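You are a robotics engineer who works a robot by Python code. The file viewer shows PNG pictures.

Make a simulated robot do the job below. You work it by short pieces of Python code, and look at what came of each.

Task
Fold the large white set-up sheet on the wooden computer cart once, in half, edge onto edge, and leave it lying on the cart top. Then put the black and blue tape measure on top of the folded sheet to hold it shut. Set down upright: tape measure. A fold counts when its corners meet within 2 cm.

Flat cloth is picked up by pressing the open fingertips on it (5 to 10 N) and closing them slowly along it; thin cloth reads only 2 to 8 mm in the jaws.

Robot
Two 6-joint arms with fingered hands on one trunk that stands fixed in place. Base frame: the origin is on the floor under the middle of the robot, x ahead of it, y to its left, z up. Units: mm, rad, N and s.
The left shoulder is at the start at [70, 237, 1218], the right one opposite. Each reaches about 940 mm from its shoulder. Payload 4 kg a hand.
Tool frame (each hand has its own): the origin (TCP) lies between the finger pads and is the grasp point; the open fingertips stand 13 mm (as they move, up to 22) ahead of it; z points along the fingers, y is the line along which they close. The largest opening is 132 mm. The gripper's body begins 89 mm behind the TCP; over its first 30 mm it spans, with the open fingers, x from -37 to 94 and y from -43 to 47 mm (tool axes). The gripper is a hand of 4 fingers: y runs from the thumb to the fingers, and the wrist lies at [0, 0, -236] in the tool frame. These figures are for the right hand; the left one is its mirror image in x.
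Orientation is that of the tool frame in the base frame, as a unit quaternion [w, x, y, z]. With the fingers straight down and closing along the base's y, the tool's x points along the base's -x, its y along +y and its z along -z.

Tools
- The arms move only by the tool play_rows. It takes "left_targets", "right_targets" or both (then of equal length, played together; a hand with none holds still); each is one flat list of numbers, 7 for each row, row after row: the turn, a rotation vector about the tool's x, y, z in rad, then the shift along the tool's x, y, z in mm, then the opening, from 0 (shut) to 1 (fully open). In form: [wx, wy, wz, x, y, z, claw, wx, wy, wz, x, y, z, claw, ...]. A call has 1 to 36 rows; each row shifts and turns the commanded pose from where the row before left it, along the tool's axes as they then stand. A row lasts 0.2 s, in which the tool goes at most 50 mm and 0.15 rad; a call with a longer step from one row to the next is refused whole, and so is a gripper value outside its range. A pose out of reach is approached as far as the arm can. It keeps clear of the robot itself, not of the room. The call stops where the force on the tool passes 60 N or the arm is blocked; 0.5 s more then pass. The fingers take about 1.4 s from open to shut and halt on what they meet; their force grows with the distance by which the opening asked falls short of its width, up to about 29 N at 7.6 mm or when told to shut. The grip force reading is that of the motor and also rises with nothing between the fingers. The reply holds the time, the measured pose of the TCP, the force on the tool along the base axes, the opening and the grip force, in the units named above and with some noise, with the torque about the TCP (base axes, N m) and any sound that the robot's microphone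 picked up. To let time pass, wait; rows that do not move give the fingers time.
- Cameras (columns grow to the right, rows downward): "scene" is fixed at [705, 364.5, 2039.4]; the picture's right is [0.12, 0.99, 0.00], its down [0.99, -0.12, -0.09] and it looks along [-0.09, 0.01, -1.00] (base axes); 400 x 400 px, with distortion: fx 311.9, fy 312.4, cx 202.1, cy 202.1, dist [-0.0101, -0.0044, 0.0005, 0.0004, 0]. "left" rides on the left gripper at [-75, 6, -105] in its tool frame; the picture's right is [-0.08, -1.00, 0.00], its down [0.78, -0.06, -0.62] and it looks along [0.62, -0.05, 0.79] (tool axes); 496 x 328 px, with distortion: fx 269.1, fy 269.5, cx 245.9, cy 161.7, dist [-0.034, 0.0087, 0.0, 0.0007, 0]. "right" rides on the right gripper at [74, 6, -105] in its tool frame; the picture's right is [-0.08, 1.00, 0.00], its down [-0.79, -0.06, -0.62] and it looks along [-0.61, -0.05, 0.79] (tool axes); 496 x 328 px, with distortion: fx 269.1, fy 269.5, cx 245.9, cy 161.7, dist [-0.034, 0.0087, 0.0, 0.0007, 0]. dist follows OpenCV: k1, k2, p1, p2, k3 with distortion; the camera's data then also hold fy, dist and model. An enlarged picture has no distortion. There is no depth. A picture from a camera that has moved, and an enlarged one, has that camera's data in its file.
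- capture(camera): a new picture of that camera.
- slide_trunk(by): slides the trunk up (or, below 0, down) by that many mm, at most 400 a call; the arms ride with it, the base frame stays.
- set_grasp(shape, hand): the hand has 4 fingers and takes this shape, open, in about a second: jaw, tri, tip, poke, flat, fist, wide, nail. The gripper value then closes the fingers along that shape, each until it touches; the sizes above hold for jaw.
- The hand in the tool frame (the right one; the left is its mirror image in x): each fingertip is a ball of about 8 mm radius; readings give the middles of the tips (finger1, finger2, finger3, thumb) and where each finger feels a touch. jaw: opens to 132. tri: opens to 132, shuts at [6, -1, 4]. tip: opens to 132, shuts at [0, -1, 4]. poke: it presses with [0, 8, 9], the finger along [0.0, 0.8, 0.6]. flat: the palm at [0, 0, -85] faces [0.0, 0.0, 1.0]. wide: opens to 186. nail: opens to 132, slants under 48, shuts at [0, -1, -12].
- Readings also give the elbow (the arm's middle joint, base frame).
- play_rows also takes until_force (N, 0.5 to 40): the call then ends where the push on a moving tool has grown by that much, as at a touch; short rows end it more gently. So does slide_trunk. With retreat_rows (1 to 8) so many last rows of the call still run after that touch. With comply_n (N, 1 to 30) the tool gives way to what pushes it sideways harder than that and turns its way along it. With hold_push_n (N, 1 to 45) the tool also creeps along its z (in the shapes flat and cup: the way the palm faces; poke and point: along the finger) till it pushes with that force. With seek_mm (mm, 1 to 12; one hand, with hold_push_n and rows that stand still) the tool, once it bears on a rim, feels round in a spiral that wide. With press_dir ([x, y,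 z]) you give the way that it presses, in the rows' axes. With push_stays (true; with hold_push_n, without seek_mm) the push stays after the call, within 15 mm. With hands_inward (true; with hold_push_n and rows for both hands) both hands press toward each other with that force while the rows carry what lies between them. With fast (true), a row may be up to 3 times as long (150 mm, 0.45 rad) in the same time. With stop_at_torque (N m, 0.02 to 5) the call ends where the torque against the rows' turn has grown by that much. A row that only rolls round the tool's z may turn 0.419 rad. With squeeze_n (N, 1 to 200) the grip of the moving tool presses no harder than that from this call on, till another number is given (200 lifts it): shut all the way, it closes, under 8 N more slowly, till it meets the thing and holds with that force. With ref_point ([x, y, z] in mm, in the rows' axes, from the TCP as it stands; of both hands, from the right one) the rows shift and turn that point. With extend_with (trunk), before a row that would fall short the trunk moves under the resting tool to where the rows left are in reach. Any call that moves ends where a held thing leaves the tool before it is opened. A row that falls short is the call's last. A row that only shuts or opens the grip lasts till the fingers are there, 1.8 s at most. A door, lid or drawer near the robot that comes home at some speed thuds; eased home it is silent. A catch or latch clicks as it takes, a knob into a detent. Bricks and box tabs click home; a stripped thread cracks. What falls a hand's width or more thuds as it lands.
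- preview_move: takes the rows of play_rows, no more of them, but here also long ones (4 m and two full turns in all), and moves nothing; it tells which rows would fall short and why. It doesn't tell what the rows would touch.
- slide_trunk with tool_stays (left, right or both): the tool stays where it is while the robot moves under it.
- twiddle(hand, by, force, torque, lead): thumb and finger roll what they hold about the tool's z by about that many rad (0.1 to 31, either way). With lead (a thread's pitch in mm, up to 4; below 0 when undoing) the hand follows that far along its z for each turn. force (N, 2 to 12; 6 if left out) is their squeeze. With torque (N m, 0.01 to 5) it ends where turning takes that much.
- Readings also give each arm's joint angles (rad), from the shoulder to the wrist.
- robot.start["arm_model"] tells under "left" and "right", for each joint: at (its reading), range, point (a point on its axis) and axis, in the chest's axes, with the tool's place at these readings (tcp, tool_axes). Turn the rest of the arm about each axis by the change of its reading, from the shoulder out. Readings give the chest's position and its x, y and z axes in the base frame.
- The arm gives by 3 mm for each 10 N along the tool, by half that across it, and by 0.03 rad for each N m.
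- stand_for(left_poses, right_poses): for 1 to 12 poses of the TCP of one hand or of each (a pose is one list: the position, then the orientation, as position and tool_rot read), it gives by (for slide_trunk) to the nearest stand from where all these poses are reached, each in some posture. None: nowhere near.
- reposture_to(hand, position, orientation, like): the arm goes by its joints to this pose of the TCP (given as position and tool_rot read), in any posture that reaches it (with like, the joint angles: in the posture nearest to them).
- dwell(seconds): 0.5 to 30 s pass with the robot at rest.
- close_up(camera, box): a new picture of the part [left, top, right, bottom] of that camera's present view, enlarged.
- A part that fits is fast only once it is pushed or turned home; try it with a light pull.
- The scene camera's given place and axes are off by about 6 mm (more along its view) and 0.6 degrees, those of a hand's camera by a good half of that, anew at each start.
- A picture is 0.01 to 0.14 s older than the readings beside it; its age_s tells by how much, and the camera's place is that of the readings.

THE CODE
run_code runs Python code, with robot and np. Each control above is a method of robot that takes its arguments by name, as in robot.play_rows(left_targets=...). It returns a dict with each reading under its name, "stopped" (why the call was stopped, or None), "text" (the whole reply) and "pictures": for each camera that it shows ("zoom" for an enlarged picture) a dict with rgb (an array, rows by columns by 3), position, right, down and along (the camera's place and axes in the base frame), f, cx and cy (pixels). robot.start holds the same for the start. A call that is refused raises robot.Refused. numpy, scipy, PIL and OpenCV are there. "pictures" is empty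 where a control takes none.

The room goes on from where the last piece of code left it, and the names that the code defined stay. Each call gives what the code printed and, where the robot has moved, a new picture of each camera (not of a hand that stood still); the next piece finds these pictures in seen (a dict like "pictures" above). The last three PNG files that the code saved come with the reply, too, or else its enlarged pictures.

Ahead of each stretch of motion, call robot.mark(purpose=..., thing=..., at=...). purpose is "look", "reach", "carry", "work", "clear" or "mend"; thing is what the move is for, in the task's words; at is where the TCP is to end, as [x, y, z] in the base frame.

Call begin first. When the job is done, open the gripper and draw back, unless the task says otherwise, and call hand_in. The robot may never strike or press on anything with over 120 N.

Request:
begin()

```text
The code runs in /workdir/runs/start0.
t: 0.0
left_position: [464.2, 483.0, 1062.3]
left_tool_rot: [0.0, 0.0, 1.0, 0.0]
left_wrist_force: [0.4, 0.1, 0.7]
left_wrist_torque: [-0.03, 0.01, -0.03]
left_finger_gap: 132.1
left_grip_force: 0.1
left_shape: jaw
left_fingertips: [[-22.7, 73.8, 4.8], [0.0, 73.7, 5.9], [23.3, 73.9, 5.0], [0.1, -76.0, 4.9]]
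left_joint angles: [-0.216, 2.155, 0.0, 1.847, -1.056, 1.211, -1.326]
left_elbow: [139.6, 535.6, 1401.4]
right_position: [678.4, 42.1, 1190.2]
right_tool_rot: [0.0, 0.0, 1.0, 0.0]
right_wrist_force: [-0.2, 0.3, 0.3]
right_wrist_torque: [0.01, 0.02, -0.01]
right_finger_gap: 132.0
right_grip_force: 0.1
right_shape: jaw
right_fingertips: [[22.6, 73.8, 5.3], [0.1, 73.7, 5.6], [-22.7, 73.5, 5.1], [-0.2, -75.0, 3.7]]
right_joint angles: [1.873, -0.408, 0.0, 0.061, 0.126, -1.906, -1.138]
right_elbow: [372.8, -96.9, 1346.7]
trunk travel left (down, up): [-700.0, 240.0]
chest position: [0.1, -0.4, 1217.2]
chest axes: [[1.0, 0.0, -0.0003], [0.0, 1.0, -0.0002], [0.0003, 0.0002, 1.0]]
at 0 s; pictures: scene, right, left
```

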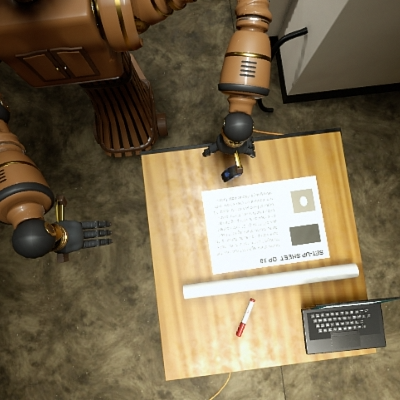

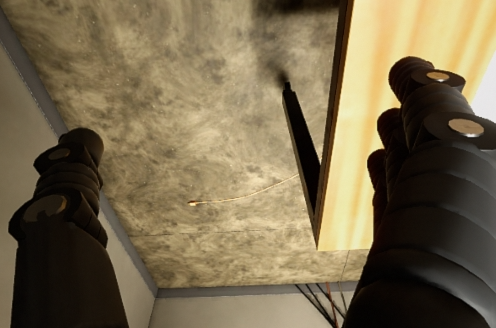

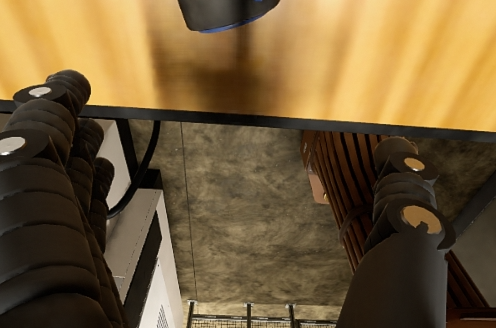

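```python
from PIL import Image
import cv2, json
print(robot.start.keys())
for k,v in robot.start['pictures'].items():
    print(k,{a:b for a,b in v.items() if a!='rgb'})
print(robot.start['arm_model'])
r=robot.close_up(camera='scene',box=[130,110,400,390])
print({a:b for a,b in r['pictures']['zoom'].items() if a!='rgb'}, r['pictures']['zoom']['rgb'].shape)
Z0=r['pictures']['zoom']
r=robot.close_up(camera='scene',box=[190,140,270,220])
Z1=r['pictures']['zoom']
r=robot.close_up(camera='scene',box=[185,155,345,315])
Z2=r['pictures']['zoom']
```

```text
dict_keys(['stopped', 'text', 't', 'left_position', 'left_tool_rot', 'left_wrist_force', 'left_wrist_torque', 'left_finger_gap', 'left_grip_force', 'left_shape', 'left_fingertips', 'left_joint angles', 'left_elbow', 'right_position', 'right_tool_rot', 'right_wrist_force', 'right_wrist_torque', 'right_finger_gap', 'right_grip_force', 'right_shape', 'right_fingertips', 'right_joint angles', 'right_elbow', 'trunk travel left (down, up)', 'chest position', 'chest axes', 'pictures', 'arm_model'])
scene {'position': array([ 705. ,  364.5, 2039.4]), 'right': array([0.122 , 0.9925, 0.    ]), 'down': array([ 0.9885, -0.1215, -0.0901]), 'along': array([-0.0895,  0.011 , -0.9959]), 'f': 311.9, 'cx': 202.1, 'cy': 202.1, 'fy': 312.4, 'dist': array([-0.0101, -0.0044,  0.0005,  0.0004,  0.    ]), 'model': 'radial', 'age_s': 0.019}
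right {'position': array([ 604.8,   47.3, 1295.1]), 'right': array([7.72e-02, 9.97e-01, 1.00e-04]), 'down': array([ 0.7847, -0.0608,  0.617 ]), 'along': array([ 0.6152, -0.0476, -0.787 ]), 'f': 269.1, 'cx': 245.9, 'cy': 161.7, 'fy': 269.5, 'dist': array([-0.034 ,  0.0087,  0.    ,  0.0007,  0.    ]), 'model': 'radial', 'age_s': 0.025}
left {'position': array([ 539.8,  488.6, 1165.3]), 'right': array([ 0.0773, -0.997 , -0.001 ]), 'down': array([-0.784 , -0.0615,  0.6177]), 'along': array([-0.6158, -0.047 , -0.7865]), 'f': 269.1, 'cx': 245.9, 'cy': 161.7, 'fy': 269.5, 'dist': array([-0.034 ,  0.0087,  0.    ,  0.0007,  0.    ]), 'model': 'radial', 'age_s': 0.047}
{'left': {'at': [-0.21572, 2.15618, 0.0, 1.84569, -1.05523, 1.21073, -1.32662], 'range': [[-1.15192, 2.96706], [-0.40143, 2.56563], [0.0, 0.0], [0.03491, 2.51327], [-2.86234, 2.86234], [-2.00713, 2.00713], [-3.00197, 3.00197]], 'point': [[69.6, 163.6, 0.3], [69.6, 236.5, 0.3], [82.3, 326.1, 58.4], [142.4, 535.2, 187.1], [253.6, 535.6, 163.1], [464.5, 483.0, 81.3], [464.5, 483.0, 26.3]], 'axis': [[0.0, -1.0, -0.0002], [0.9769, 0.0, -0.2137], [0.0, 0.0, 0.0], [-0.1781, 0.5526, -0.8142], [-0.9082, 0.2262, 0.3522], [0.2418, 0.9703, 0.0002], [-0.0003, -0.0001, 1.0]], 'slides': [False, False, False, False, False, False, False], 'tcp': [464.6, 483.1, -155.1], 'tool_axes': [[-1.0, 0.0001, -0.0003], [0.0001, 1.0, 0.0001], [0.0003, 0.0001, -1.0]]}, 'right': {'at': [1.87187, -0.40771, 0.0, 0.06056, 0.12479, -1.9066, -1.1383], 'range': [[-1.15192, 2.96706], [-0.40143, 2.56563], [0.0, 0.0], [0.03491, 2.51327], [-2.86234, 2.86234], [-2.00713, 2.00713], [-3.00197, 3.00197]], 'point': [[69.6, -164.0, 0.3], [69.6, -236.9, 0.2], [163.8, -194.3, 29.6], [374.5, -94.9, 127.8], [479.1, -50.9, 134.6], [678.2, 41.1, 211.2], [678.2, 41.1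, 156.2]], 'axis': [[0.0, -1.0, -0.0002], [0.2969, 0.0002, -0.9549], [0.0, 0.0, 0.0], [0.3786, -0.9181, 0.1175], [0.8571, 0.3957, 0.3299], [0.4192, -0.9079, 0.0], [0.0004, 0.0002, -1.0]], 'slides': [False, False, False, False, False, False, False], 'tcp': [678.3, 41.1, -25.1], 'tool_axes': [[-1.0, 0.0, -0.0004], [0.0, 1.0, 0.0002], [0.0004, 0.0002, -1.0]]}}
{'position': array([ 705. ,  364.5, 2039.4]), 'right': array([0.122 , 0.9925, 0.    ]), 'down': array([ 0.9885, -0.1215, -0.0901]), 'along': array([-0.0895,  0.011 , -0.9959]), 'f': 442.8, 'cx': 109.7, 'cy': 131.3, 'age_s': 0.019} (400, 400, 3)
at 0 s; pictures: 002_zoom.png, 003_zoom.png, 004_zoom.png
```

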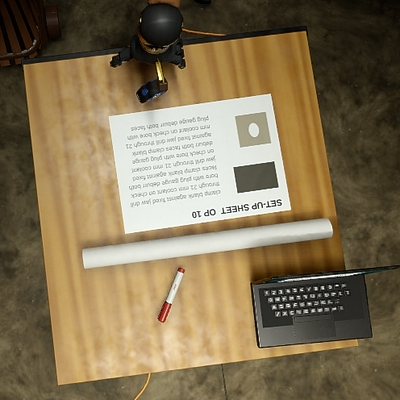

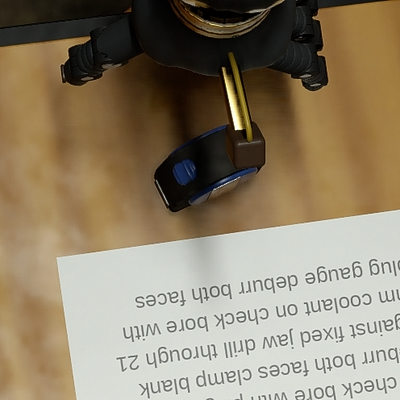

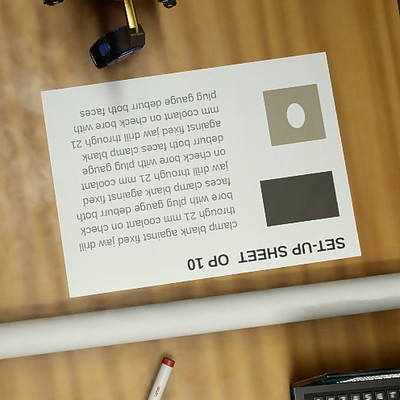

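```python
from scipy.spatial.transform import Rotation as Rot
def ray(p,u,v):
    fx=p['f']; fy=p.get('fy',fx)
    if 'dist' in p and p['dist'] is not None:
        K=np.array([[fx,0,p['cx']],[0,fy,p['cy']],[0,0,1.]])
        x,y=cv2.undistortPoints(np.array([[[u,v]]],float),K,np.array(p['dist'],float))[0,0]
    else:
        x=(u-p['cx'])/fx; y=(v-p['cy'])/fy
    d=x*np.array(p['right'])+y*np.array(p['down'])+np.array(p['along'])
    return np.array(p['position'],float), d/np.linalg.norm(d)
def onz(p,u,v,z):
    o,d=ray(p,u,v); return o+d*(z-o[2])/d[2]
def proj(p,P):
    q=np.array(P,float)-p['position']
    x=q@p['right']/(q@p['along']); y=q@p['down']/(q@p['along'])
    if 'dist' in p:
        k1,k2,p1,p2,k3=p['dist']; r2=x*x+y*y; f=1+k1*r2+k2*r2*r2
        x,y=x*f+2*p1*x*y+p2*(r2+2*x*x), y*f+p1*(r2+2*y*y)+2*p2*x*y
    return np.array([p['cx']+p['f']*x,p['cy']+p.get('fy',p['f'])*y])
def tri(*obs):
    A=np.zeros((3,3));b=np.zeros(3)
    for p,u,v in obs:
        o,d=ray(p,u,v);M=np.eye(3)-np.outer(d,d);A+=M;b+=M@o
    X=np.linalg.solve(A,b)
    return X,[round(float(np.linalg.norm(np.cross(X-ray(p,u,v)[0],ray(p,u,v)[1]))),1) for p,u,v in obs]
def save(p,name,s=2):
    im=Image.fromarray(p['rgb']); im=im.resize((im.width*s,im.height*s),Image.LANCZOS); im.save(name)
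np.set_printoptions(precision=1,suppress=True)
S0=robot.start['pictures']
for z in [800,850,900,920,950,980]:
    print(z)
    print(' sheet',[onz(Z2,*c,z)[:2] for c in [(41,91),(325,52),(361,256),(70,297)]])
    print(' table',[onz(Z0,*c,z)[:2] for c in [(23,65),(306,31),(58,385)]])
    print(' left edge',[onz(S0['left'],*c,z)[:2] for c in [(0,99),(250,114),(495,132)]])
    print(' right corner',[onz(S0['right'],*c,z)[:2] for c in [(353,0),(320,250),(370,249)]])
r=robot.close_up(camera='left',box=[150,0,320,113]); ZL=r['pictures']['zoom']
save(S0['right'],'a.png');save(S0['left'],'b.png');save(S0['scene'],'c.png',3)
```

```text
800
 sheet [array([550.3, 380.9]), array([543.3, 843.2]), array([871.6, 849.2]), array([878.7, 386.4])]
 table [array([375.2, 156.2]), array([375.5, 972.5]), array([1252.3,  158. ])]
 left edge [array([343.6, 842.2]), array([345.8, 467.7]), array([346.2,  69.4])]
 right corner [array([676.5, 214.2]), array([1364.1,  224. ]), array([1372.8,  382.7])]
850
 sheet [array([556.5, 380.3]), array([549.8, 823.9]), array([864.8, 829.7]), array([871.6, 385.5])]
 table [array([388.5, 164.6]), array([388.8, 947.9]), array([1230.3,  166.4])]
 left edge [array([370.4, 793.8]), array([372.4, 470.6]), array([372.7, 126.8])]
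 right corner [array([669.2, 197.3]), array([1287.4,  206.2]), array([1295.2,  348.8])]
900
 sheet [array([562.8, 379.6]), array([556.3, 804.6]), array([858.1, 810.1]), array([864.6, 384.7])]
 table [array([401.8, 173. ]), array([402.1, 923.4]), array([1208.2,  174.7])]
 left edge [array([397.3, 745.4]), array([398.9, 473.4]), array([399.2, 184.2])]
 right corner [array([662. , 180.5]), array([1210.7,  188.3]), array([1217.7,  315. ])]
920
 sheet [array([565.3, 379.3]), array([558.9, 796.8]), array([855.4, 802.3]), array([861.8, 384.3])]
 table [array([407.2, 176.3]), array([407.4, 913.6]), array([1199.4,  178. ])]
 left edge [array([408. , 726.1]), array([409.6, 474.6]), array([409.8, 207.1])]
 right corner [array([659.1, 173.7]), array([1180.1,  181.2]), array([1186.7,  301.4])]
950
 sheet [array([569. , 378.9]), array([562.8, 785.3]), array([851.4, 790.6]), array([857.6, 383.8])]
 table [array([415.1, 181.4]), array([415.4, 898.9]), array([1186.1,  183. ])]
 left edge [array([424.2, 697. ]), array([425.5, 476.3]), array([425.7, 241.6])]
 right corner [array([654.8, 163.6]), array([1134. ,  170.5]), array([1140.1,  281.1])]
980
 sheet [array([572.7, 378.5]), array([566.8, 773.7]), array([847.4, 778.8]), array([853.4, 383.2])]
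 table [array([423.1, 186.4]), array([423.4, 884.2]), array([1172.9,  188. ])]
 left edge [array([440.3, 668. ]), array([441.4, 478. ]), array([441.6, 276. ])]
 right corner [array([650.4, 153.5]), array([1088. ,  159.8]), array([1093.6,  260.8])]
at 0 s; pictures: a.png, b.png, c.png
```

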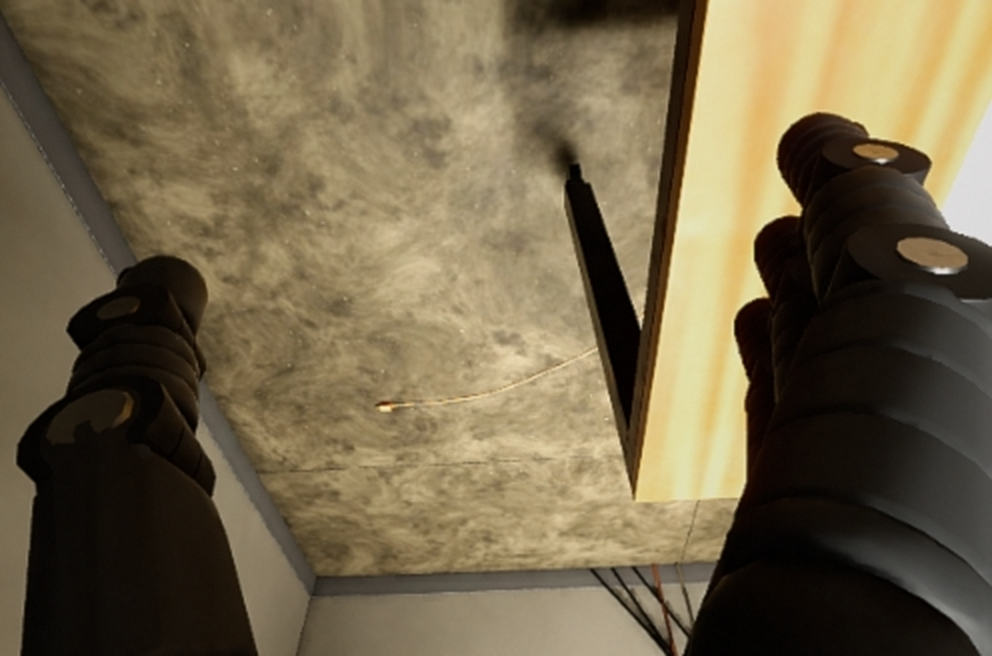

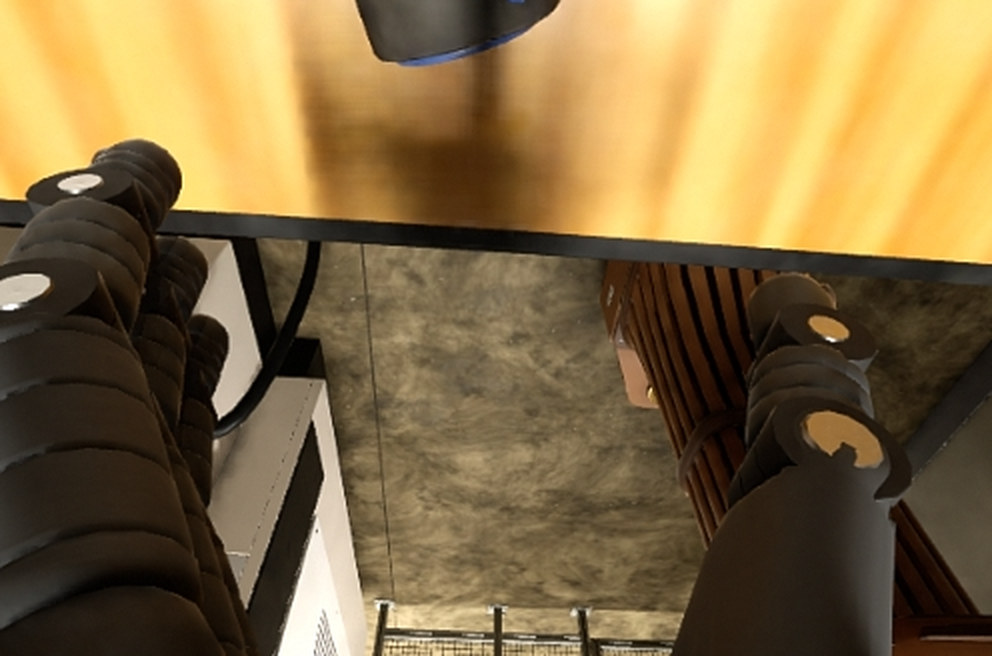

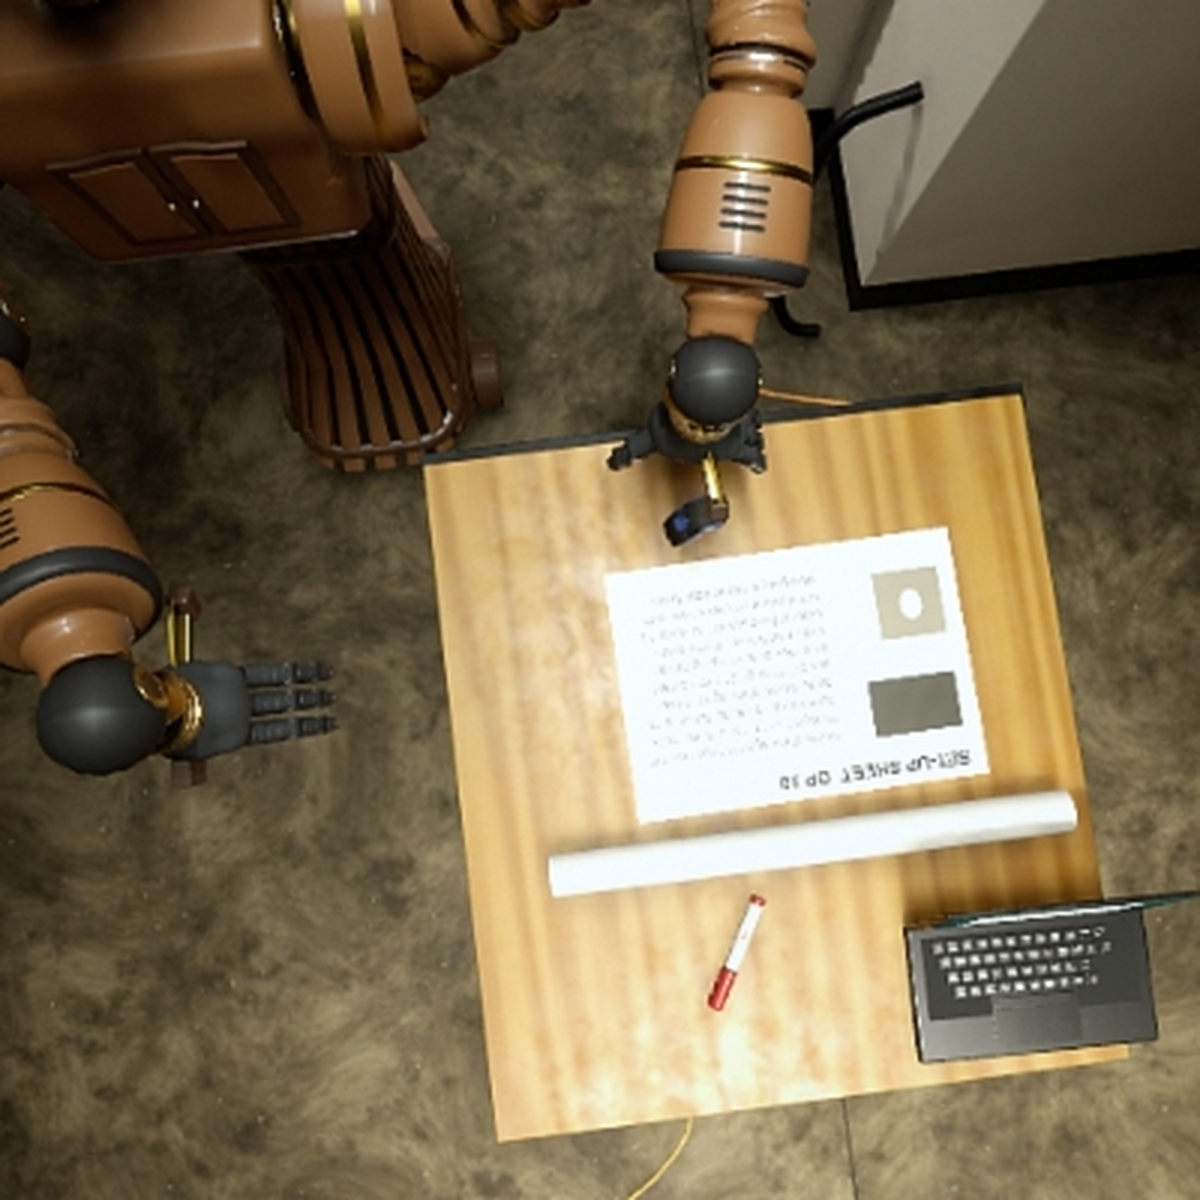

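```python
from scipy.optimize import least_squares
ZT=914.
AM=robot.start['arm_model']
def fk(q,hand='left',zc=1217.2):
    m=AM[hand]; R=np.eye(3); t=np.zeros(3); pts=[]
    for i in range(7):
        p=np.array(m['point'][i]); pts.append(R@p+t+[0,0,zc])
        a=np.array(m['axis'][i],float)
        if np.linalg.norm(a)<.5: continue
        Ri=Rot.from_rotvec(a/np.linalg.norm(a)*(q[i]-m['at'][i])).as_matrix()
        t=R@(p-Ri@p)+t; R=R@Ri
    return R@np.array(m['tcp'])+t+[0,0,zc], R@np.array(m['tool_axes']).T, np.array(pts)
IDX=[0,1,3,4,5,6]
def ik(P,R,q0,zc,hand='left'):
    rg=np.array(AM[hand]['range'])[IDX]
    def f(x):
        q=np.zeros(7);q[IDX]=x;p,r,_=fk(q,hand,zc)
        return np.r_[p-P,200*Rot.from_matrix(r@R.T).as_rotvec()]
    x0=np.clip(np.array(q0)[IDX],rg[:,0]+1e-3,rg[:,1]-1e-3)
    s=least_squares(f,x0,bounds=(rg[:,0],rg[:,1]))
    q=np.zeros(7);q[IDX]=s.x
    return q,np.linalg.norm(s.fun)
def allik(P,R,zc,hand='left',n=40):
    rg=np.array(AM[hand]['range']); out=[]; rs=np.random.RandomState(0)
    for i in range(n):
        q,e=ik(P,R,rs.uniform(rg[:,0],rg[:,1]),zc,hand)
        if e<1 and not any(np.abs(q-o).max()<.05 for o in out): out.append(q)
    return out
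R0=np.diag([-1.,1,-1])
def Rx(d): return Rot.from_euler('x',d,degrees=True).as_matrix()
def Ry(d): return Rot.from_euler('y',d,degrees=True).as_matrix()
def Rz(d): return Rot.from_euler('z',d,degrees=True).as_matrix()
def quat(R):
    x,y,z,w=Rot.from_matrix(R).as_quat(); return [w,x,y,z]
def mat(q): return Rot.from_quat([q[1],q[2],q[3],q[0]]).as_matrix()
np.set_printoptions(precision=2,suppress=True)
print(fk(robot.start['left_joint angles']))
for tilt,zc in [(50,1100),(55,1150),(55,1217),(60,1150)]:
    R=Ry(-tilt)@R0
    print('pick',tilt,zc,R[:,2])
    for q in allik(np.array([705,755,ZT+11]),R,zc,n=20): print('  ',q,fk(q,zc=zc)[2][3])
for zc in [1150,1217,1300]:
  for rot in [0,45]:
    R=Rx(rot)@Ry(-50)@R0
    print('place',zc,rot,R[:,2])
    for q in allik(np.array([705,440,ZT+25]),R,zc,n=20): print('  ',q,fk(q,zc=zc)[2][3],fk(q,zc=zc)[2][5])
print('cabinet',onz(S0['scene'],283,102,0),onz(S0['scene'],400,90,0),[onz(S0['scene'],306,31,z) for z in (600,900,1200)])
print('roll',[onz(Z0,*c,ZT+22) for c in [(83,249),(84,268),(330,218),(333,237)]])
print('laptop',[onz(Z0,*c,ZT+15) for c in [(252,284),(258,347)]],[onz(Z0,262,284,z) for z in (1050,1120)])
```

```text
(array([ 464.17,  482.78, 1061.48]), array([[-1.,  0., -0.],
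       [ 0.,  1., -0.],
       [ 0., -0., -1.]]), array([[  69.6 ,  163.6 , 1217.5 ],
       [  69.6 ,  236.5 , 1217.5 ],
       [  82.29,  326.17, 1275.49],
       [ 142.38,  535.43, 1403.94],
       [ 253.55,  535.71, 1379.82],
       [ 464.33,  482.82, 1297.88],
       [ 464.27,  482.79, 1242.88]]))
pick 50 1100 [ 0.77  0.   -0.64]
   [ 1.09  0.9   0.    0.56 -2.16  1.16 -2.37] [ 282.75  516.46 1025.41]
   [ 1.09  0.9   0.    0.57  0.98 -1.16  0.77] [ 282.73  516.45 1025.31]
pick 55 1150 [ 0.82  0.   -0.57]
   [ 0.91  0.91  0.    0.6  -1.94  1.01 -2.45] [ 263.06  519.11 1040.19]
   [ 0.91  0.91  0.    0.6   1.2  -1.01  0.7 ] [ 263.02  519.1  1040.1 ]
pick 55 1217 [ 0.82  0.   -0.57]
   [ 0.94  0.86  0.    0.39 -1.87  0.91 -2.65] [ 278.28  507.19 1105.07]
   [ 0.94  0.86  0.    0.39  1.27 -0.91  0.49] [ 278.2   507.19 1104.91]
pick 60 1150 [ 0.87  0.   -0.5 ]
   [ 0.82  0.93  0.    0.66 -1.8   0.93 -2.48] [ 247.57  523.55 1026.42]
   [ 0.82  0.93  0.    0.66  1.35 -0.93  0.66] [ 247.52  523.55 1026.35]
place 1150 0 [ 0.77  0.   -0.64]
   [ 0.49  0.65  0.    1.73 -2.52  1.32 -1.47] [230.54 454.55 913.73] [ 523.89  439.93 1090.93]
   [ 0.49  0.65  0.    1.73  0.62 -1.32  1.67] [230.55 454.46 913.64] [ 523.87  439.91 1090.91]
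   [-0.75  2.49  0.    1.73 -0.15 -0.2  -2.08] [ 285.93  454.54 1337.57] [ 523.88  439.93 1090.93]
place 1150 45 [ 0.77  0.45 -0.45]
   [ 0.43  0.33  0.    1.83 -0.21 -1.3   1.16] [239.88 351.1  854.85] [ 523.87  332.51 1046.35]
place 1217 0 [ 0.77  0.   -0.64]
   [ 0.38  0.62  0.    1.68 -2.55  1.17 -1.5 ] [207.77 443.83 957.8 ] [ 523.89  439.93 1090.93]
   [-0.93  2.53  0.    1.68  2.72  0.32  1.37] [ 321.99  443.7  1368.23] [ 523.87  439.91 1090.91]
   [ 0.38  0.62  0.    1.68  0.59 -1.17  1.64] [207.77 443.73 957.72] [ 523.87  439.91 1090.91]
   [-0.93  2.52  0.    1.68 -0.42 -0.32 -1.77] [ 321.93  443.81 1368.18] [ 523.89  439.93 1090.93]
place 1217 45 [ 0.77  0.45 -0.45]
   [ 0.34  0.3   0.    1.76 -0.26 -1.14  1.22] [211.83 342.15 904.21] [ 523.87  332.51 1046.35]
place 1300 0 [ 0.77  0.   -0.64]
   [ 0.3   0.55  0.    1.57 -2.59  0.99 -1.57] [ 189.34  423.13 1017.02] [ 523.89  439.93 1090.93]
   [ 0.3   0.55  0.    1.57  0.55 -0.99  1.57] [ 189.33  423.02 1016.94] [ 523.87  439.91 1090.91]
place 1300 45 [ 0.77  0.45 -0.45]
   [ 0.26  0.26  0.    1.62 -0.35 -0.94  1.32] [188.69 328.3  973.49] [ 523.87  332.52 1046.35]
   [ 0.26  0.26  0.    1.62  2.79  0.94 -1.82] [188.7  328.42 973.53] [ 523.89  332.52 1046.38]
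cabinet [ -86.42 1013.86    0.  ] [ -76.03 1822.29    0.  ] [array([-197.21,  988.34,  600.  ]), array([ -9.17, 858.32, 900.  ]), array([ 178.87,  728.3 , 1200.  ])]
roll [array([884.49, 276.71, 936.  ]), array([929.82, 273.84, 936.  ]), array([884.35, 888.14, 936.  ]), array([930.57, 887.79, 936.  ])]
laptop [array([1019.2 ,  675.96,  929.  ]), array([1167.28,  668.02,  929.  ])] [array([ 987.61,  663.61, 1050.  ]), array([ 967.62,  642.45, 1120.  ])]
at 0 s; pictures: none, as the robot has not moved
```

```python
def RR(pitch,side): return Rx(pitch)@Ry(-side)@R0
RG=np.array(AM['left']['range'])
def marg(q): 
    m=np.minimum(q-RG[:,0],RG[:,1]-q); m[2]=9; return m
def best(P,R,zc,seeds=([1.2,0.1,0,0.6,0,-1.6,0],[1.2,0.1,0,0.6,-1,-1.3,1.0],[1.2,0.1,0,0.6,1,-1.3,-1.0])):
    o=[ik(np.array(P,float),R,s,zc) for s in seeds]; o.sort(key=lambda a:round(a[1])); return o[0]
for zc in [1217,1270,1320,1370]:
    print('zc',zc)
    for name,P,R in [('pre',[713,400,1060],RR(0,0)),('press',[713,400,ZT+20],RR(-4,0)),('dragend',[713,152,ZT+20],RR(-4,0))]+[('pick %d %d'%(p,s),[713,160,ZT+6],RR(p,s)) for p,s in [(45,10),(45,20),(50,20),(50,30),(55,30),(60,35),(60,40),(70,45)]]+[('place %d %d %d'%(y,p,s),[713,y,ZT+40],RR(p,s)) for y,p,s in [(520,-45,30),(520,-45,40),(400,-45,20),(400,-45,30)]]:
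        q,e=best(P,R,zc); print('  ',name,q,round(e,1),'elbow',fk(q,zc=zc)[2][3].round())
```

```text
zc 1217
   pre [ 1.4   0.26  0.    0.56  0.05 -2.01  1.34] 15.1 elbow [ 417.  328. 1191.]
   press [ 1.09  0.29  0.    0.79  0.21 -1.92  1.38] 0.0 elbow [ 389.  340. 1088.]
   dragend [ 1.02 -0.12  0.    0.97  0.01 -1.99  1.68] 0.0 elbow [ 390.  194. 1058.]
   pick 45 10 [ 0.92 -0.4   0.    0.84 -1.05 -1.75  1.61] 3.7 elbow [ 351.   96. 1042.]
   pick 45 20 [ 0.8  -0.4   0.    1.06 -1.05 -1.63  1.49] 20.6 elbow [ 327.   96. 1009.]
   pick 50 20 [ 0.83 -0.4   0.    0.96 -1.12 -1.62  1.53] 27.1 elbow [ 333.   96. 1017.]
   pick 50 30 [ 0.67 -0.4   0.    1.22 -1.09 -1.44  1.39] 39.4 elbow [299.  96. 978.]
   pick 55 30 [ 0.69 -0.4   0.    1.14 -1.18 -1.42  1.42] 45.6 elbow [303.  96. 983.]
   pick 60 35 [ 0.6  -0.4   0.    1.22 -1.25 -1.26  1.37] 53.8 elbow [281.  96. 962.]
   pick 60 40 [ 0.49 -0.4   0.    1.37 -1.19 -1.1   1.28] 53.5 elbow [252.  96. 940.]
   pick 70 45 [ 0.38 -0.4   0.    1.37 -1.47 -0.85  1.37] 53.6 elbow [220.  96. 922.]
   place 520 -45 30 [ 0.98  0.71  0.    0.59  1.28 -1.55  1.26] 0.0 elbow [ 313.  469. 1091.]
   place 520 -45 40 [ 0.71  0.77  0.    0.92  1.48 -1.33  1.4 ] 0.0 elbow [ 261.  486. 1043.]
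   place 400 -45 20 [ 0.87  0.57  0.    0.91  1.21 -1.66  1.53] 0.0 elbow [ 320.  430. 1047.]
   place 400 -45 30 [ 0.69  0.63  0.    1.16  1.31 -1.46  1.64] 0.0 elbow [ 277.  447. 1013.]
zc 1270
   pre [ 1.22  0.27  0.    0.77  0.1  -2.01  1.36] 6.7 elbow [ 405.  332. 1180.]
   press [ 1.04  0.29  0.    0.74  0.22 -1.81  1.37] 0.0 elbow [ 382.  338. 1124.]
   dragend [ 0.96 -0.12  0.    0.92  0.   -1.88  1.67] 0.0 elbow [ 380.  195. 1093.]
   pick 45 10 [ 0.88 -0.39  0.    0.74 -1.05 -1.66  1.71] 0.0 elbow [ 345.   99. 1084.]
   pick 45 20 [ 0.73 -0.4   0.    0.99 -1.09 -1.53  1.59] 12.6 elbow [ 314.   96. 1046.]
   pick 50 20 [ 0.77 -0.4   0.    0.88 -1.16 -1.53  1.64] 18.1 elbow [ 322.   96. 1055.]
   pick 50 30 [ 0.61 -0.4   0.    1.13 -1.15 -1.34  1.51] 29.7 elbow [ 284.   96. 1018.]
   pick 55 30 [ 0.63 -0.4   0.    1.04 -1.25 -1.33  1.56] 34.7 elbow [ 290.   96. 1023.]
   pick 60 35 [ 0.55 -0.4   0.    1.1  -1.36 -1.18  1.55] 40.8 elbow [ 269.   96. 1006.]
   pick 60 40 [ 0.45 -0.4   0.    1.24 -1.34 -1.03  1.48] 40.2 elbow [241.  96. 987.]
   pick 70 45 [ 0.37 -0.4   0.    1.21 -1.63 -0.88  1.61] 37.5 elbow [219.  96. 975.]
   place 520 -45 30 [ 1.01  0.67  0.    0.39  1.25 -1.48  1.1 ] 0.0 elbow [ 324.  460. 1149.]
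   place 520 -45 40 [ 0.69  0.73  0.    0.81  1.48 -1.28  1.28] 0.0 elbow [ 264.  476. 1085.]
   place 400 -45 20 [ 0.83  0.55  0.    0.82  1.2  -1.59  1.43] 0.0 elbow [ 317.  424. 1088.]
   place 400 -45 30 [ 0.64  0.6   0.    1.08  1.31 -1.4   1.54] 0.0 elbow [ 272.  438. 1052.]
zc 1320
   pre [ 1.11  0.27  0.    0.84  0.13 -1.96  1.38] 0.0 elbow [ 392.  333. 1194.]
   press [ 1.02  0.28  0.    0.63  0.21 -1.69  1.35] 0.0 elbow [ 380.  335. 1167.]
   dragend [ 0.93 -0.11  0.    0.84  0.   -1.77  1.66] 0.0 elbow [ 373.  196. 1132.]
   pick 45 10 [ 0.91 -0.37  0.    0.56 -1.02 -1.57  1.84] 0.0 elbow [ 352.  107. 1139.]
   pick 45 20 [ 0.69 -0.4   0.    0.9  -1.13 -1.44  1.7 ] 2.0 elbow [ 304.   96. 1086.]
   pick 50 20 [ 0.73 -0.4   0.    0.79 -1.2  -1.45  1.75] 6.4 elbow [ 313.   96. 1096.]
   pick 50 30 [ 0.57 -0.4   0.    1.03 -1.22 -1.26  1.65] 17.1 elbow [ 274.   96. 1060.]
   pick 55 30 [ 0.6  -0.4   0.    0.93 -1.32 -1.26  1.71] 20.7 elbow [ 282.   96. 1066.]
   pick 60 35 [ 0.53 -0.4   0.    0.96 -1.46 -1.15  1.72] 24.7 elbow [ 264.   96. 1052.]
   pick 60 40 [ 0.44 -0.4   0.    1.09 -1.47 -1.01  1.68] 24.0 elbow [ 238.   96. 1035.]
   pick 70 45 [ 0.39 -0.4   0.    1.05 -1.74 -0.93  1.78] 19.5 elbow [ 224.   96. 1027.]
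   place 520 -45 30 [ 1.06  0.65  0.    0.18  1.23 -1.38  0.94] 6.6 elbow [ 335.  452. 1208.]
   place 520 -45 40 [ 0.72  0.69  0.    0.65  1.49 -1.25  1.13] 0.0 elbow [ 276.  463. 1133.]
   place 400 -45 20 [ 0.83  0.52  0.    0.69  1.18 -1.52  1.31] 0.0 elbow [ 321.  415. 1135.]
   place 400 -45 30 [ 0.62  0.56  0.    0.97  1.31 -1.34  1.42] 0.0 elbow [ 272.  428. 1093.]
zc 1370
   pre [ 1.05  0.27  0.    0.81  0.14 -1.87  1.38] 0.0 elbow [ 385.  331. 1225.]
   press [ 1.05  0.27  0.    0.43  0.2  -1.51  1.32] 0.0 elbow [ 386.  331. 1227.]
   dragend [ 0.92 -0.11  0.    0.72  0.   -1.63  1.66] 0.0 elbow [ 371.  198. 1178.]
   pick 45 10 [ 1.03 -0.35  0.    0.18 -0.99 -1.41  2.06] 4.0 elbow [ 375.  114. 1225.]
   pick 45 20 [ 0.71 -0.38  0.    0.73 -1.13 -1.36  1.84] 0.0 elbow [ 310.  104. 1138.]
   pick 50 20 [ 0.75 -0.38  0.    0.6  -1.22 -1.37  1.91] 0.0 elbow [ 320.  102. 1150.]
   pick 50 30 [ 0.55 -0.4   0.    0.9  -1.3  -1.2   1.8 ] 1.0 elbow [ 270.   96. 1106.]
   pick 55 30 [ 0.59 -0.4   0.    0.79 -1.4  -1.21  1.86] 3.2 elbow [ 279.   96. 1113.]
   pick 60 35 [ 0.54 -0.4   0.    0.81 -1.53 -1.13  1.89] 5.4 elbow [ 265.   96. 1103.]
   pick 60 40 [ 0.45 -0.4   0.    0.93 -1.56 -1.02  1.86] 4.8 elbow [ 242.   96. 1087.]
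   pick 70 45 [ 0.42 -0.4   0.    0.88 -1.8  -0.98  1.93] 0.0 elbow [ 233.   97. 1082.]
   place 520 -45 30 [ 0.98  0.62  0.    0.18  1.28 -1.29  0.89] 17.9 elbow [ 329.  446. 1235.]
   place 520 -45 40 [ 0.92  0.63  0.    0.2   1.45 -1.22  0.83] 0.0 elbow [ 319.  447. 1219.]
   place 400 -45 20 [ 0.9   0.49  0.    0.43  1.15 -1.44  1.13] 0.0 elbow [ 338.  405. 1199.]
   place 400 -45 30 [ 0.64  0.53  0.    0.82  1.31 -1.28  1.29] 0.0 elbow [ 279.  416. 1140.]
at 0 s; pictures: none, as the robot has not moved
```

```python
r=robot.close_up(camera='scene',box=[212,156,252,196]); Z3=r['pictures']['zoom']
save(Z3,'a.png',2); save(ZL,'b.png',2)
print('left cam bottom outline',[onz(S0['left'],*c,ZT).round() for c in [(189,30),(200,33),(235,26),(262,17),(279,3)]])
r=robot.close_up(camera='right',box=[290,0,496,260]); save(r['pictures']['zoom'],'c.png',2); ZR=r['pictures']['zoom']
```

```text
left cam bottom outline [array([483., 534., 914.]), array([481., 524., 914.]), array([489., 494., 914.]), array([498., 472., 914.]), array([509., 459., 914.])]
at 0 s; pictures: a.png, b.png, c.png
```

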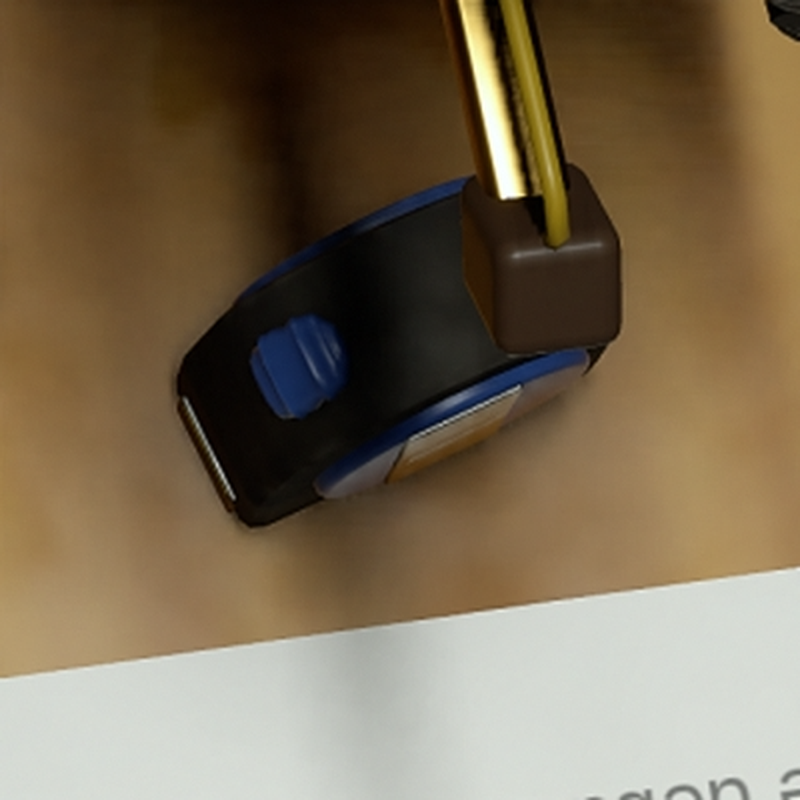

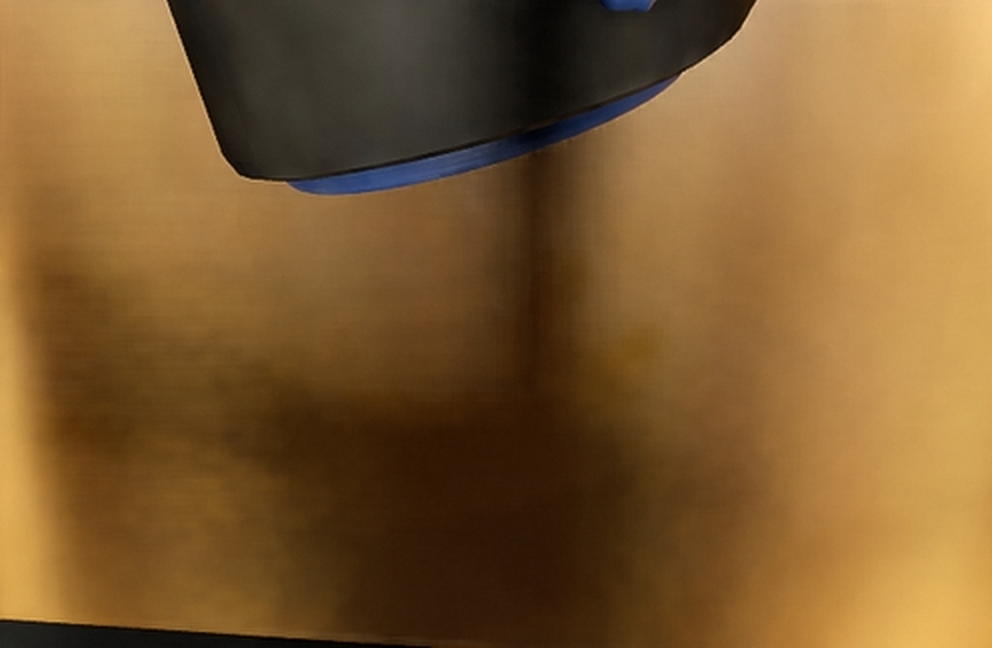

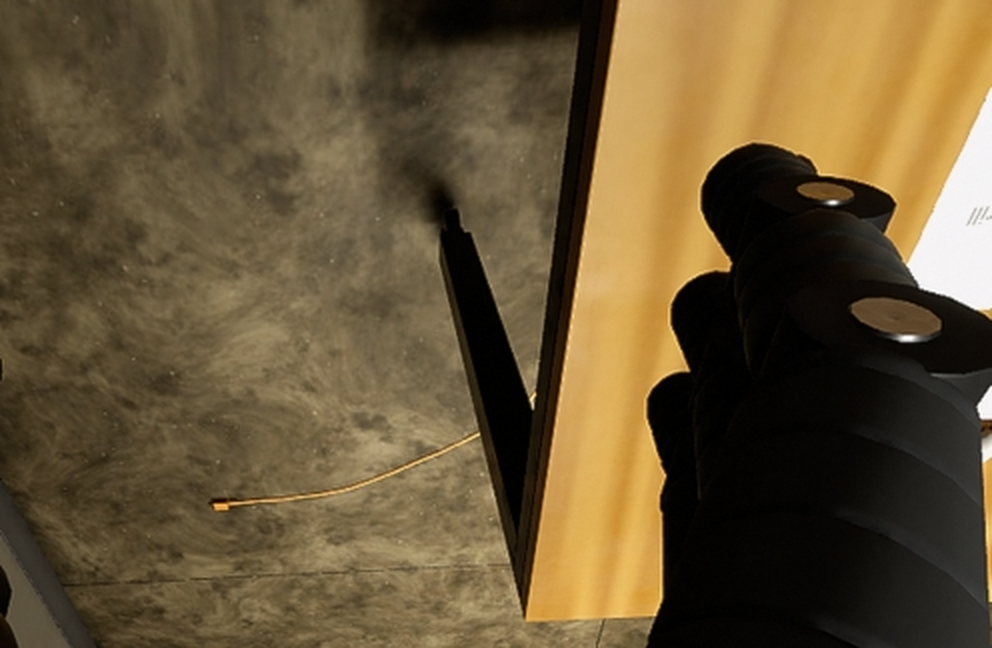

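```python
q0=np.array(robot.start['left_joint angles']); ZC=1337
q1,e=best([713,402,1030],RR(-4,0),ZC); print(q1,e)
for s in np.linspace(0,1,11):
    q=q0+(q1-q0)*s; p,R,pts=fk(q,zc=ZC); print(round(s,1),p.round(),R[:,2],'elbow',pts[3].round(),'wrist',pts[5].round())
for name,P,R in [('pick %d %d'%(p,s),[713,161,ZT+6],RR(p,s)) for p,s in [(45,10),(45,15),(45,20),(48,15),(42,20)]]+[('place %d %d %d'%(y,p,s),[713,y,ZT+40],RR(p,s)) for y in (400,440,480) for p,s in [(-45,15),(-45,20),(-35,15)]]:
    q,e=best(P,R,ZC); print(name,q,round(e,1))
def sheet_corners(p,z=ZT,thr=None):
    rgb=p['rgb'].astype(int); m=((rgb.min(2)>150)&(rgb.max(2)-rgb.min(2)<30)).astype(np.uint8)
    cs,_=cv2.findContours(m,cv2.RETR_EXTERNAL,cv2.CHAIN_APPROX_NONE); c=max(cs,key=cv2.contourArea)
    pts=np.array([onz(p,float(u),float(v),z)[:2] for u,v in c[::2,0]],np.float32)
    return cv2.boxPoints(cv2.minAreaRect(pts)),cv2.minAreaRect(pts)
print(sheet_corners(Z2))
print('table right edge, right cam',[onz(ZR,u/2,v/2,ZT).round(1) for u,v in [(618,0),(572,310),(526,618)]])
print('table right edge, scene',[onz(Z0,u,v,ZT).round(1) for u,v in [(23,65),(58,385)]])
print('sheet edge in right cam',[onz(ZR,u/2,v/2,ZT).round(1) for u,v in [(990,90),(908,262)]])
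```

```text
[ 1.07  0.29  0.    0.77  0.22 -1.87  1.37] 8.302717931708719e-13
0.0 [ 464.  483. 1181.] [-0. -0. -1.] elbow [ 142.  535. 1524.] wrist [ 464.  483. 1418.]
0.1 [ 561.  477. 1234.] [ 0.46 -0.28 -0.84] elbow [ 113.  567. 1473.] wrist [ 453.  542. 1433.]
0.2 [ 635.  516. 1324.] [ 0.82 -0.34 -0.45] elbow [  98.  587. 1414.] wrist [ 440.  597. 1431.]
0.3 [ 666.  602. 1407.] [ 0.99 -0.17 -0.01] elbow [  99.  595. 1352.] wrist [ 433.  642. 1411.]
0.4 [ 662.  713. 1442.] [0.95 0.17 0.27] elbow [ 116.  590. 1292.] wrist [ 438.  673. 1377.]
0.5 [ 644.  814. 1406.] [0.79 0.54 0.3 ] elbow [ 148.  574. 1240.] wrist [ 458.  686. 1336.]
0.6 [ 636.  865. 1309.] [0.6  0.8  0.06] elbow [ 192.  545. 1199.] wrist [ 494.  677. 1296.]
0.7 [ 653.  841. 1186.] [ 0.46  0.83 -0.33] elbow [ 243.  506. 1174.] wrist [ 544.  646. 1263.]
0.8 [ 685.  739. 1080.] [ 0.35  0.62 -0.7 ] elbow [ 296.  458. 1166.] wrist [ 602.  591. 1244.]
0.9 [ 713.  580. 1024.] [ 0.22  0.28 -0.94] elbow [ 345.  402. 1175.] wrist [ 661.  515. 1245.]
1.0 [ 713.  402. 1030.] [-0.   -0.07 -1.  ] elbow [ 385.  341. 1200.] wrist [ 713.  418. 1266.]
pick 45 10 [ 0.94 -0.36  0.    0.46 -1.01 -1.53  1.9 ] 0.0
pick 45 15 [ 0.79 -0.38  0.    0.7  -1.08 -1.49  1.8 ] 0.0
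pick 45 20 [ 0.69 -0.4   0.    0.86 -1.13 -1.42  1.74] 0.0
pick 48 15 [ 0.81 -0.39  0.    0.63 -1.13 -1.49  1.84] 0.0
pick 42 20 [ 0.67 -0.39  0.    0.91 -1.07 -1.42  1.71] 0.0
place 400 -45 15 [ 1.08  0.48  0.    0.22  1.04 -1.51  1.08] 0.0
place 400 -45 20 [ 0.84  0.51  0.    0.62  1.18 -1.5   1.26] 0.0
place 400 -35 15 [ 0.88  0.47  0.    0.68  0.95 -1.56  1.3 ] 0.0
place 440 -45 15 [ 1.1   0.53  0.    0.18  1.04 -1.49  1.04] 12.4
place 440 -45 20 [ 1.09  0.54  0.    0.18  1.1  -1.46  1.02] 1.7
place 440 -35 15 [ 1.04  0.51  0.    0.37  0.91 -1.51  1.13] 0.0
place 480 -45 15 [ 1.1   0.58  0.    0.18  1.04 -1.48  1.01] 26.0
place 480 -45 20 [ 1.08  0.58  0.    0.18  1.1  -1.44  0.99] 15.5
place 480 -35 15 [ 1.14  0.55  0.    0.18  0.88 -1.45  1.01] 10.8
(array([[557.27, 798.94],
       [564.28, 378.22],
       [862.69, 383.19],
       [855.68, 803.91]], dtype=float32), ((709.9813842773438, 591.0634765625), (298.4529724121094, 420.7757568359375), 0.9540180563926697))
table right edge, right cam [array([657.8, 176.9, 914. ]), array([835. , 177.1, 914. ]), array([1186.5,  177.3,  914. ])]
table right edge, scene [array([405.6, 175.3, 914. ]), array([1202.,  177.,  914.])]
sheet edge in right cam [array([715.4, 383.6, 914. ]), array([816.3, 384.6, 914. ])]
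at 0 s; pictures: none, as the robot has not moved
```

```python
def show(r,h=('left',)):
    print('t',r['t'],'stopped',r['stopped'],'chest',r.get('chest position'))
    for k in h:
        print(k,'P',r[k+'_position'],'z',mat(r[k+'_tool_rot'])[:,2],'y',mat(r[k+'_tool_rot'])[:,1],'F',r[k+'_wrist_force'],'gap',r[k+'_finger_gap'],'grip',r[k+'_grip_force'])
        print('   q',r[k+'_joint angles'],'tips',r[k+'_fingertips'])
robot.mark(purpose='reach',thing='set-up sheet',at=[711,402,935])
r=robot.slide_trunk(by=120); show(r)
try:
    r=robot.reposture_to(hand='left',position=[711,402,1040],orientation=quat(RR(-4,0)),like=[float(a) for a in q1]); show(r,('left','right')); print(r['text'])
except robot.Refused as e: print('refused',e)
```

```text
t 1.9 stopped None chest [1.4, 0.7, 1337.4]
left P [465.4, 484.2, 1180.8] z [-0.  0. -1.] y [0. 1. 0.] F [0.2, -0.2, -0.3] gap 132.1 grip 0.0
   q [-0.216, 2.157, 0.0, 1.845, -1.054, 1.211, -1.328] tips [[-22.7, 73.8, 4.8], [0.0, 73.7, 5.9], [23.3, 73.9, 5.0], [0.1, -76.0, 4.9]]
t 10.6 stopped None chest [1.2, 0.2, 1337.4]
left P [711.5, 402.3, 1039.8] z [ 0.   -0.07 -1.  ] y [ 0.    1.   -0.07] F [-1.2, 0.5, -0.5] gap 132.2 grip 0.1
   q [1.07, 0.298, 0.0, 0.798, 0.22, -1.897, 1.377] tips [[-22.7, 73.8, 4.8], [0.0, 73.7, 5.9], [23.3, 73.9, 5.0], [0.1, -76.0, 4.9]]
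right P [679.1, 41.8, 1311.5] z [ 0.  0. -1.] y [0. 1. 0.] F [-0.4, 0.7, -0.2] gap 132.0 grip 0.0
   q [1.869, -0.408, 0.0, 0.066, 0.124, -1.909, -1.138] tips [[22.6, 73.8, 5.3], [0.1, 73.7, 5.6], [-22.7, 73.5, 5.1], [-0.2, -75.0, 3.7]]
t: 10.6
left_position: [711.5, 402.3, 1039.8]
left_tool_rot: [0.0, 0.0, 0.999, -0.035]
left_wrist_force: [-1.2, 0.5, -0.5]
left_wrist_torque: [-0.02, 0.0, -0.01]
left_finger_gap: 132.2
left_grip_force: 0.1
left_shape: jaw
left_fingertips: [[-22.7, 73.8, 4.8], [0.0, 73.7, 5.9], [23.3, 73.9, 5.0], [0.1, -76.0, 4.9]]
left_joint angles: [1.07, 0.298, 0.0, 0.798, 0.22, -1.897, 1.377]
left_elbow: [386.0, 341.3, 1199.9]
right_position: [679.1, 41.8, 1311.5]
right_tool_rot: [0.0, 0.0, 1.0, 0.0]
right_wrist_force: [-0.4, 0.7, -0.2]
right_wrist_torque: [0.05, -0.01, -0.01]
right_finger_gap: 132.0
right_grip_force: 0.0
right_shape: jaw
right_fingertips: [[22.6, 73.8, 5.3], [0.1, 73.7, 5.6], [-22.7, 73.5, 5.1], [-0.2, -75.0, 3.7]]
right_joint angles: [1.869, -0.408, 0.0, 0.066, 0.124, -1.909, -1.138]
right_elbow: [377.1, -96.0, 1464.4]
trunk travel left (down, up): [-820.0, 120.0]
chest position: [1.2, 0.2, 1337.4]
chest axes: [[1.0, 0.0001, -0.0004], [-0.0001, 1.0, 0.0], [0.0004, 0.0, 1.0]]
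at 11 s; pictures: scene, right, left
```

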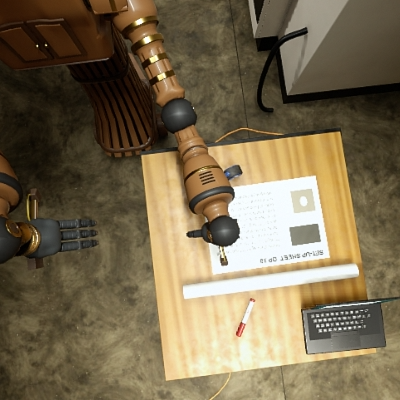

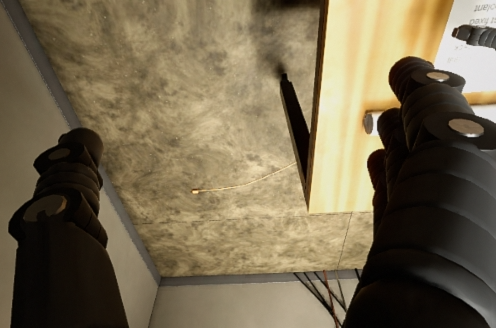

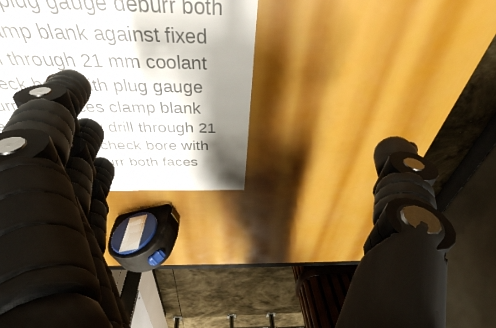

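```python
L1=seen['left']; SC1=seen['scene']
print([onz(L1,*c,ZT).round(1) for c in [(244.5,190),(257,0),(115,190.5)]])
r=robot.close_up(camera='left',box=[70,185,220,285]); TL1=r['pictures']['zoom']; save(TL1,'a.png',2)
r=robot.close_up(camera='scene',box=[212,152,252,192]); TS1=r['pictures']['zoom']; save(TS1,'b.png',2)
print(tri((L1,244.5,190),(Z2,41,91)))
```

```text
[array([563. , 382.6, 914. ]), array([758.9, 388.1, 914. ]), array([560.4, 531.5, 914. ])]
(array([564.31, 381.09, 914.93]), [1.7, 1.7])
at 11 s; pictures: a.png, b.png
```

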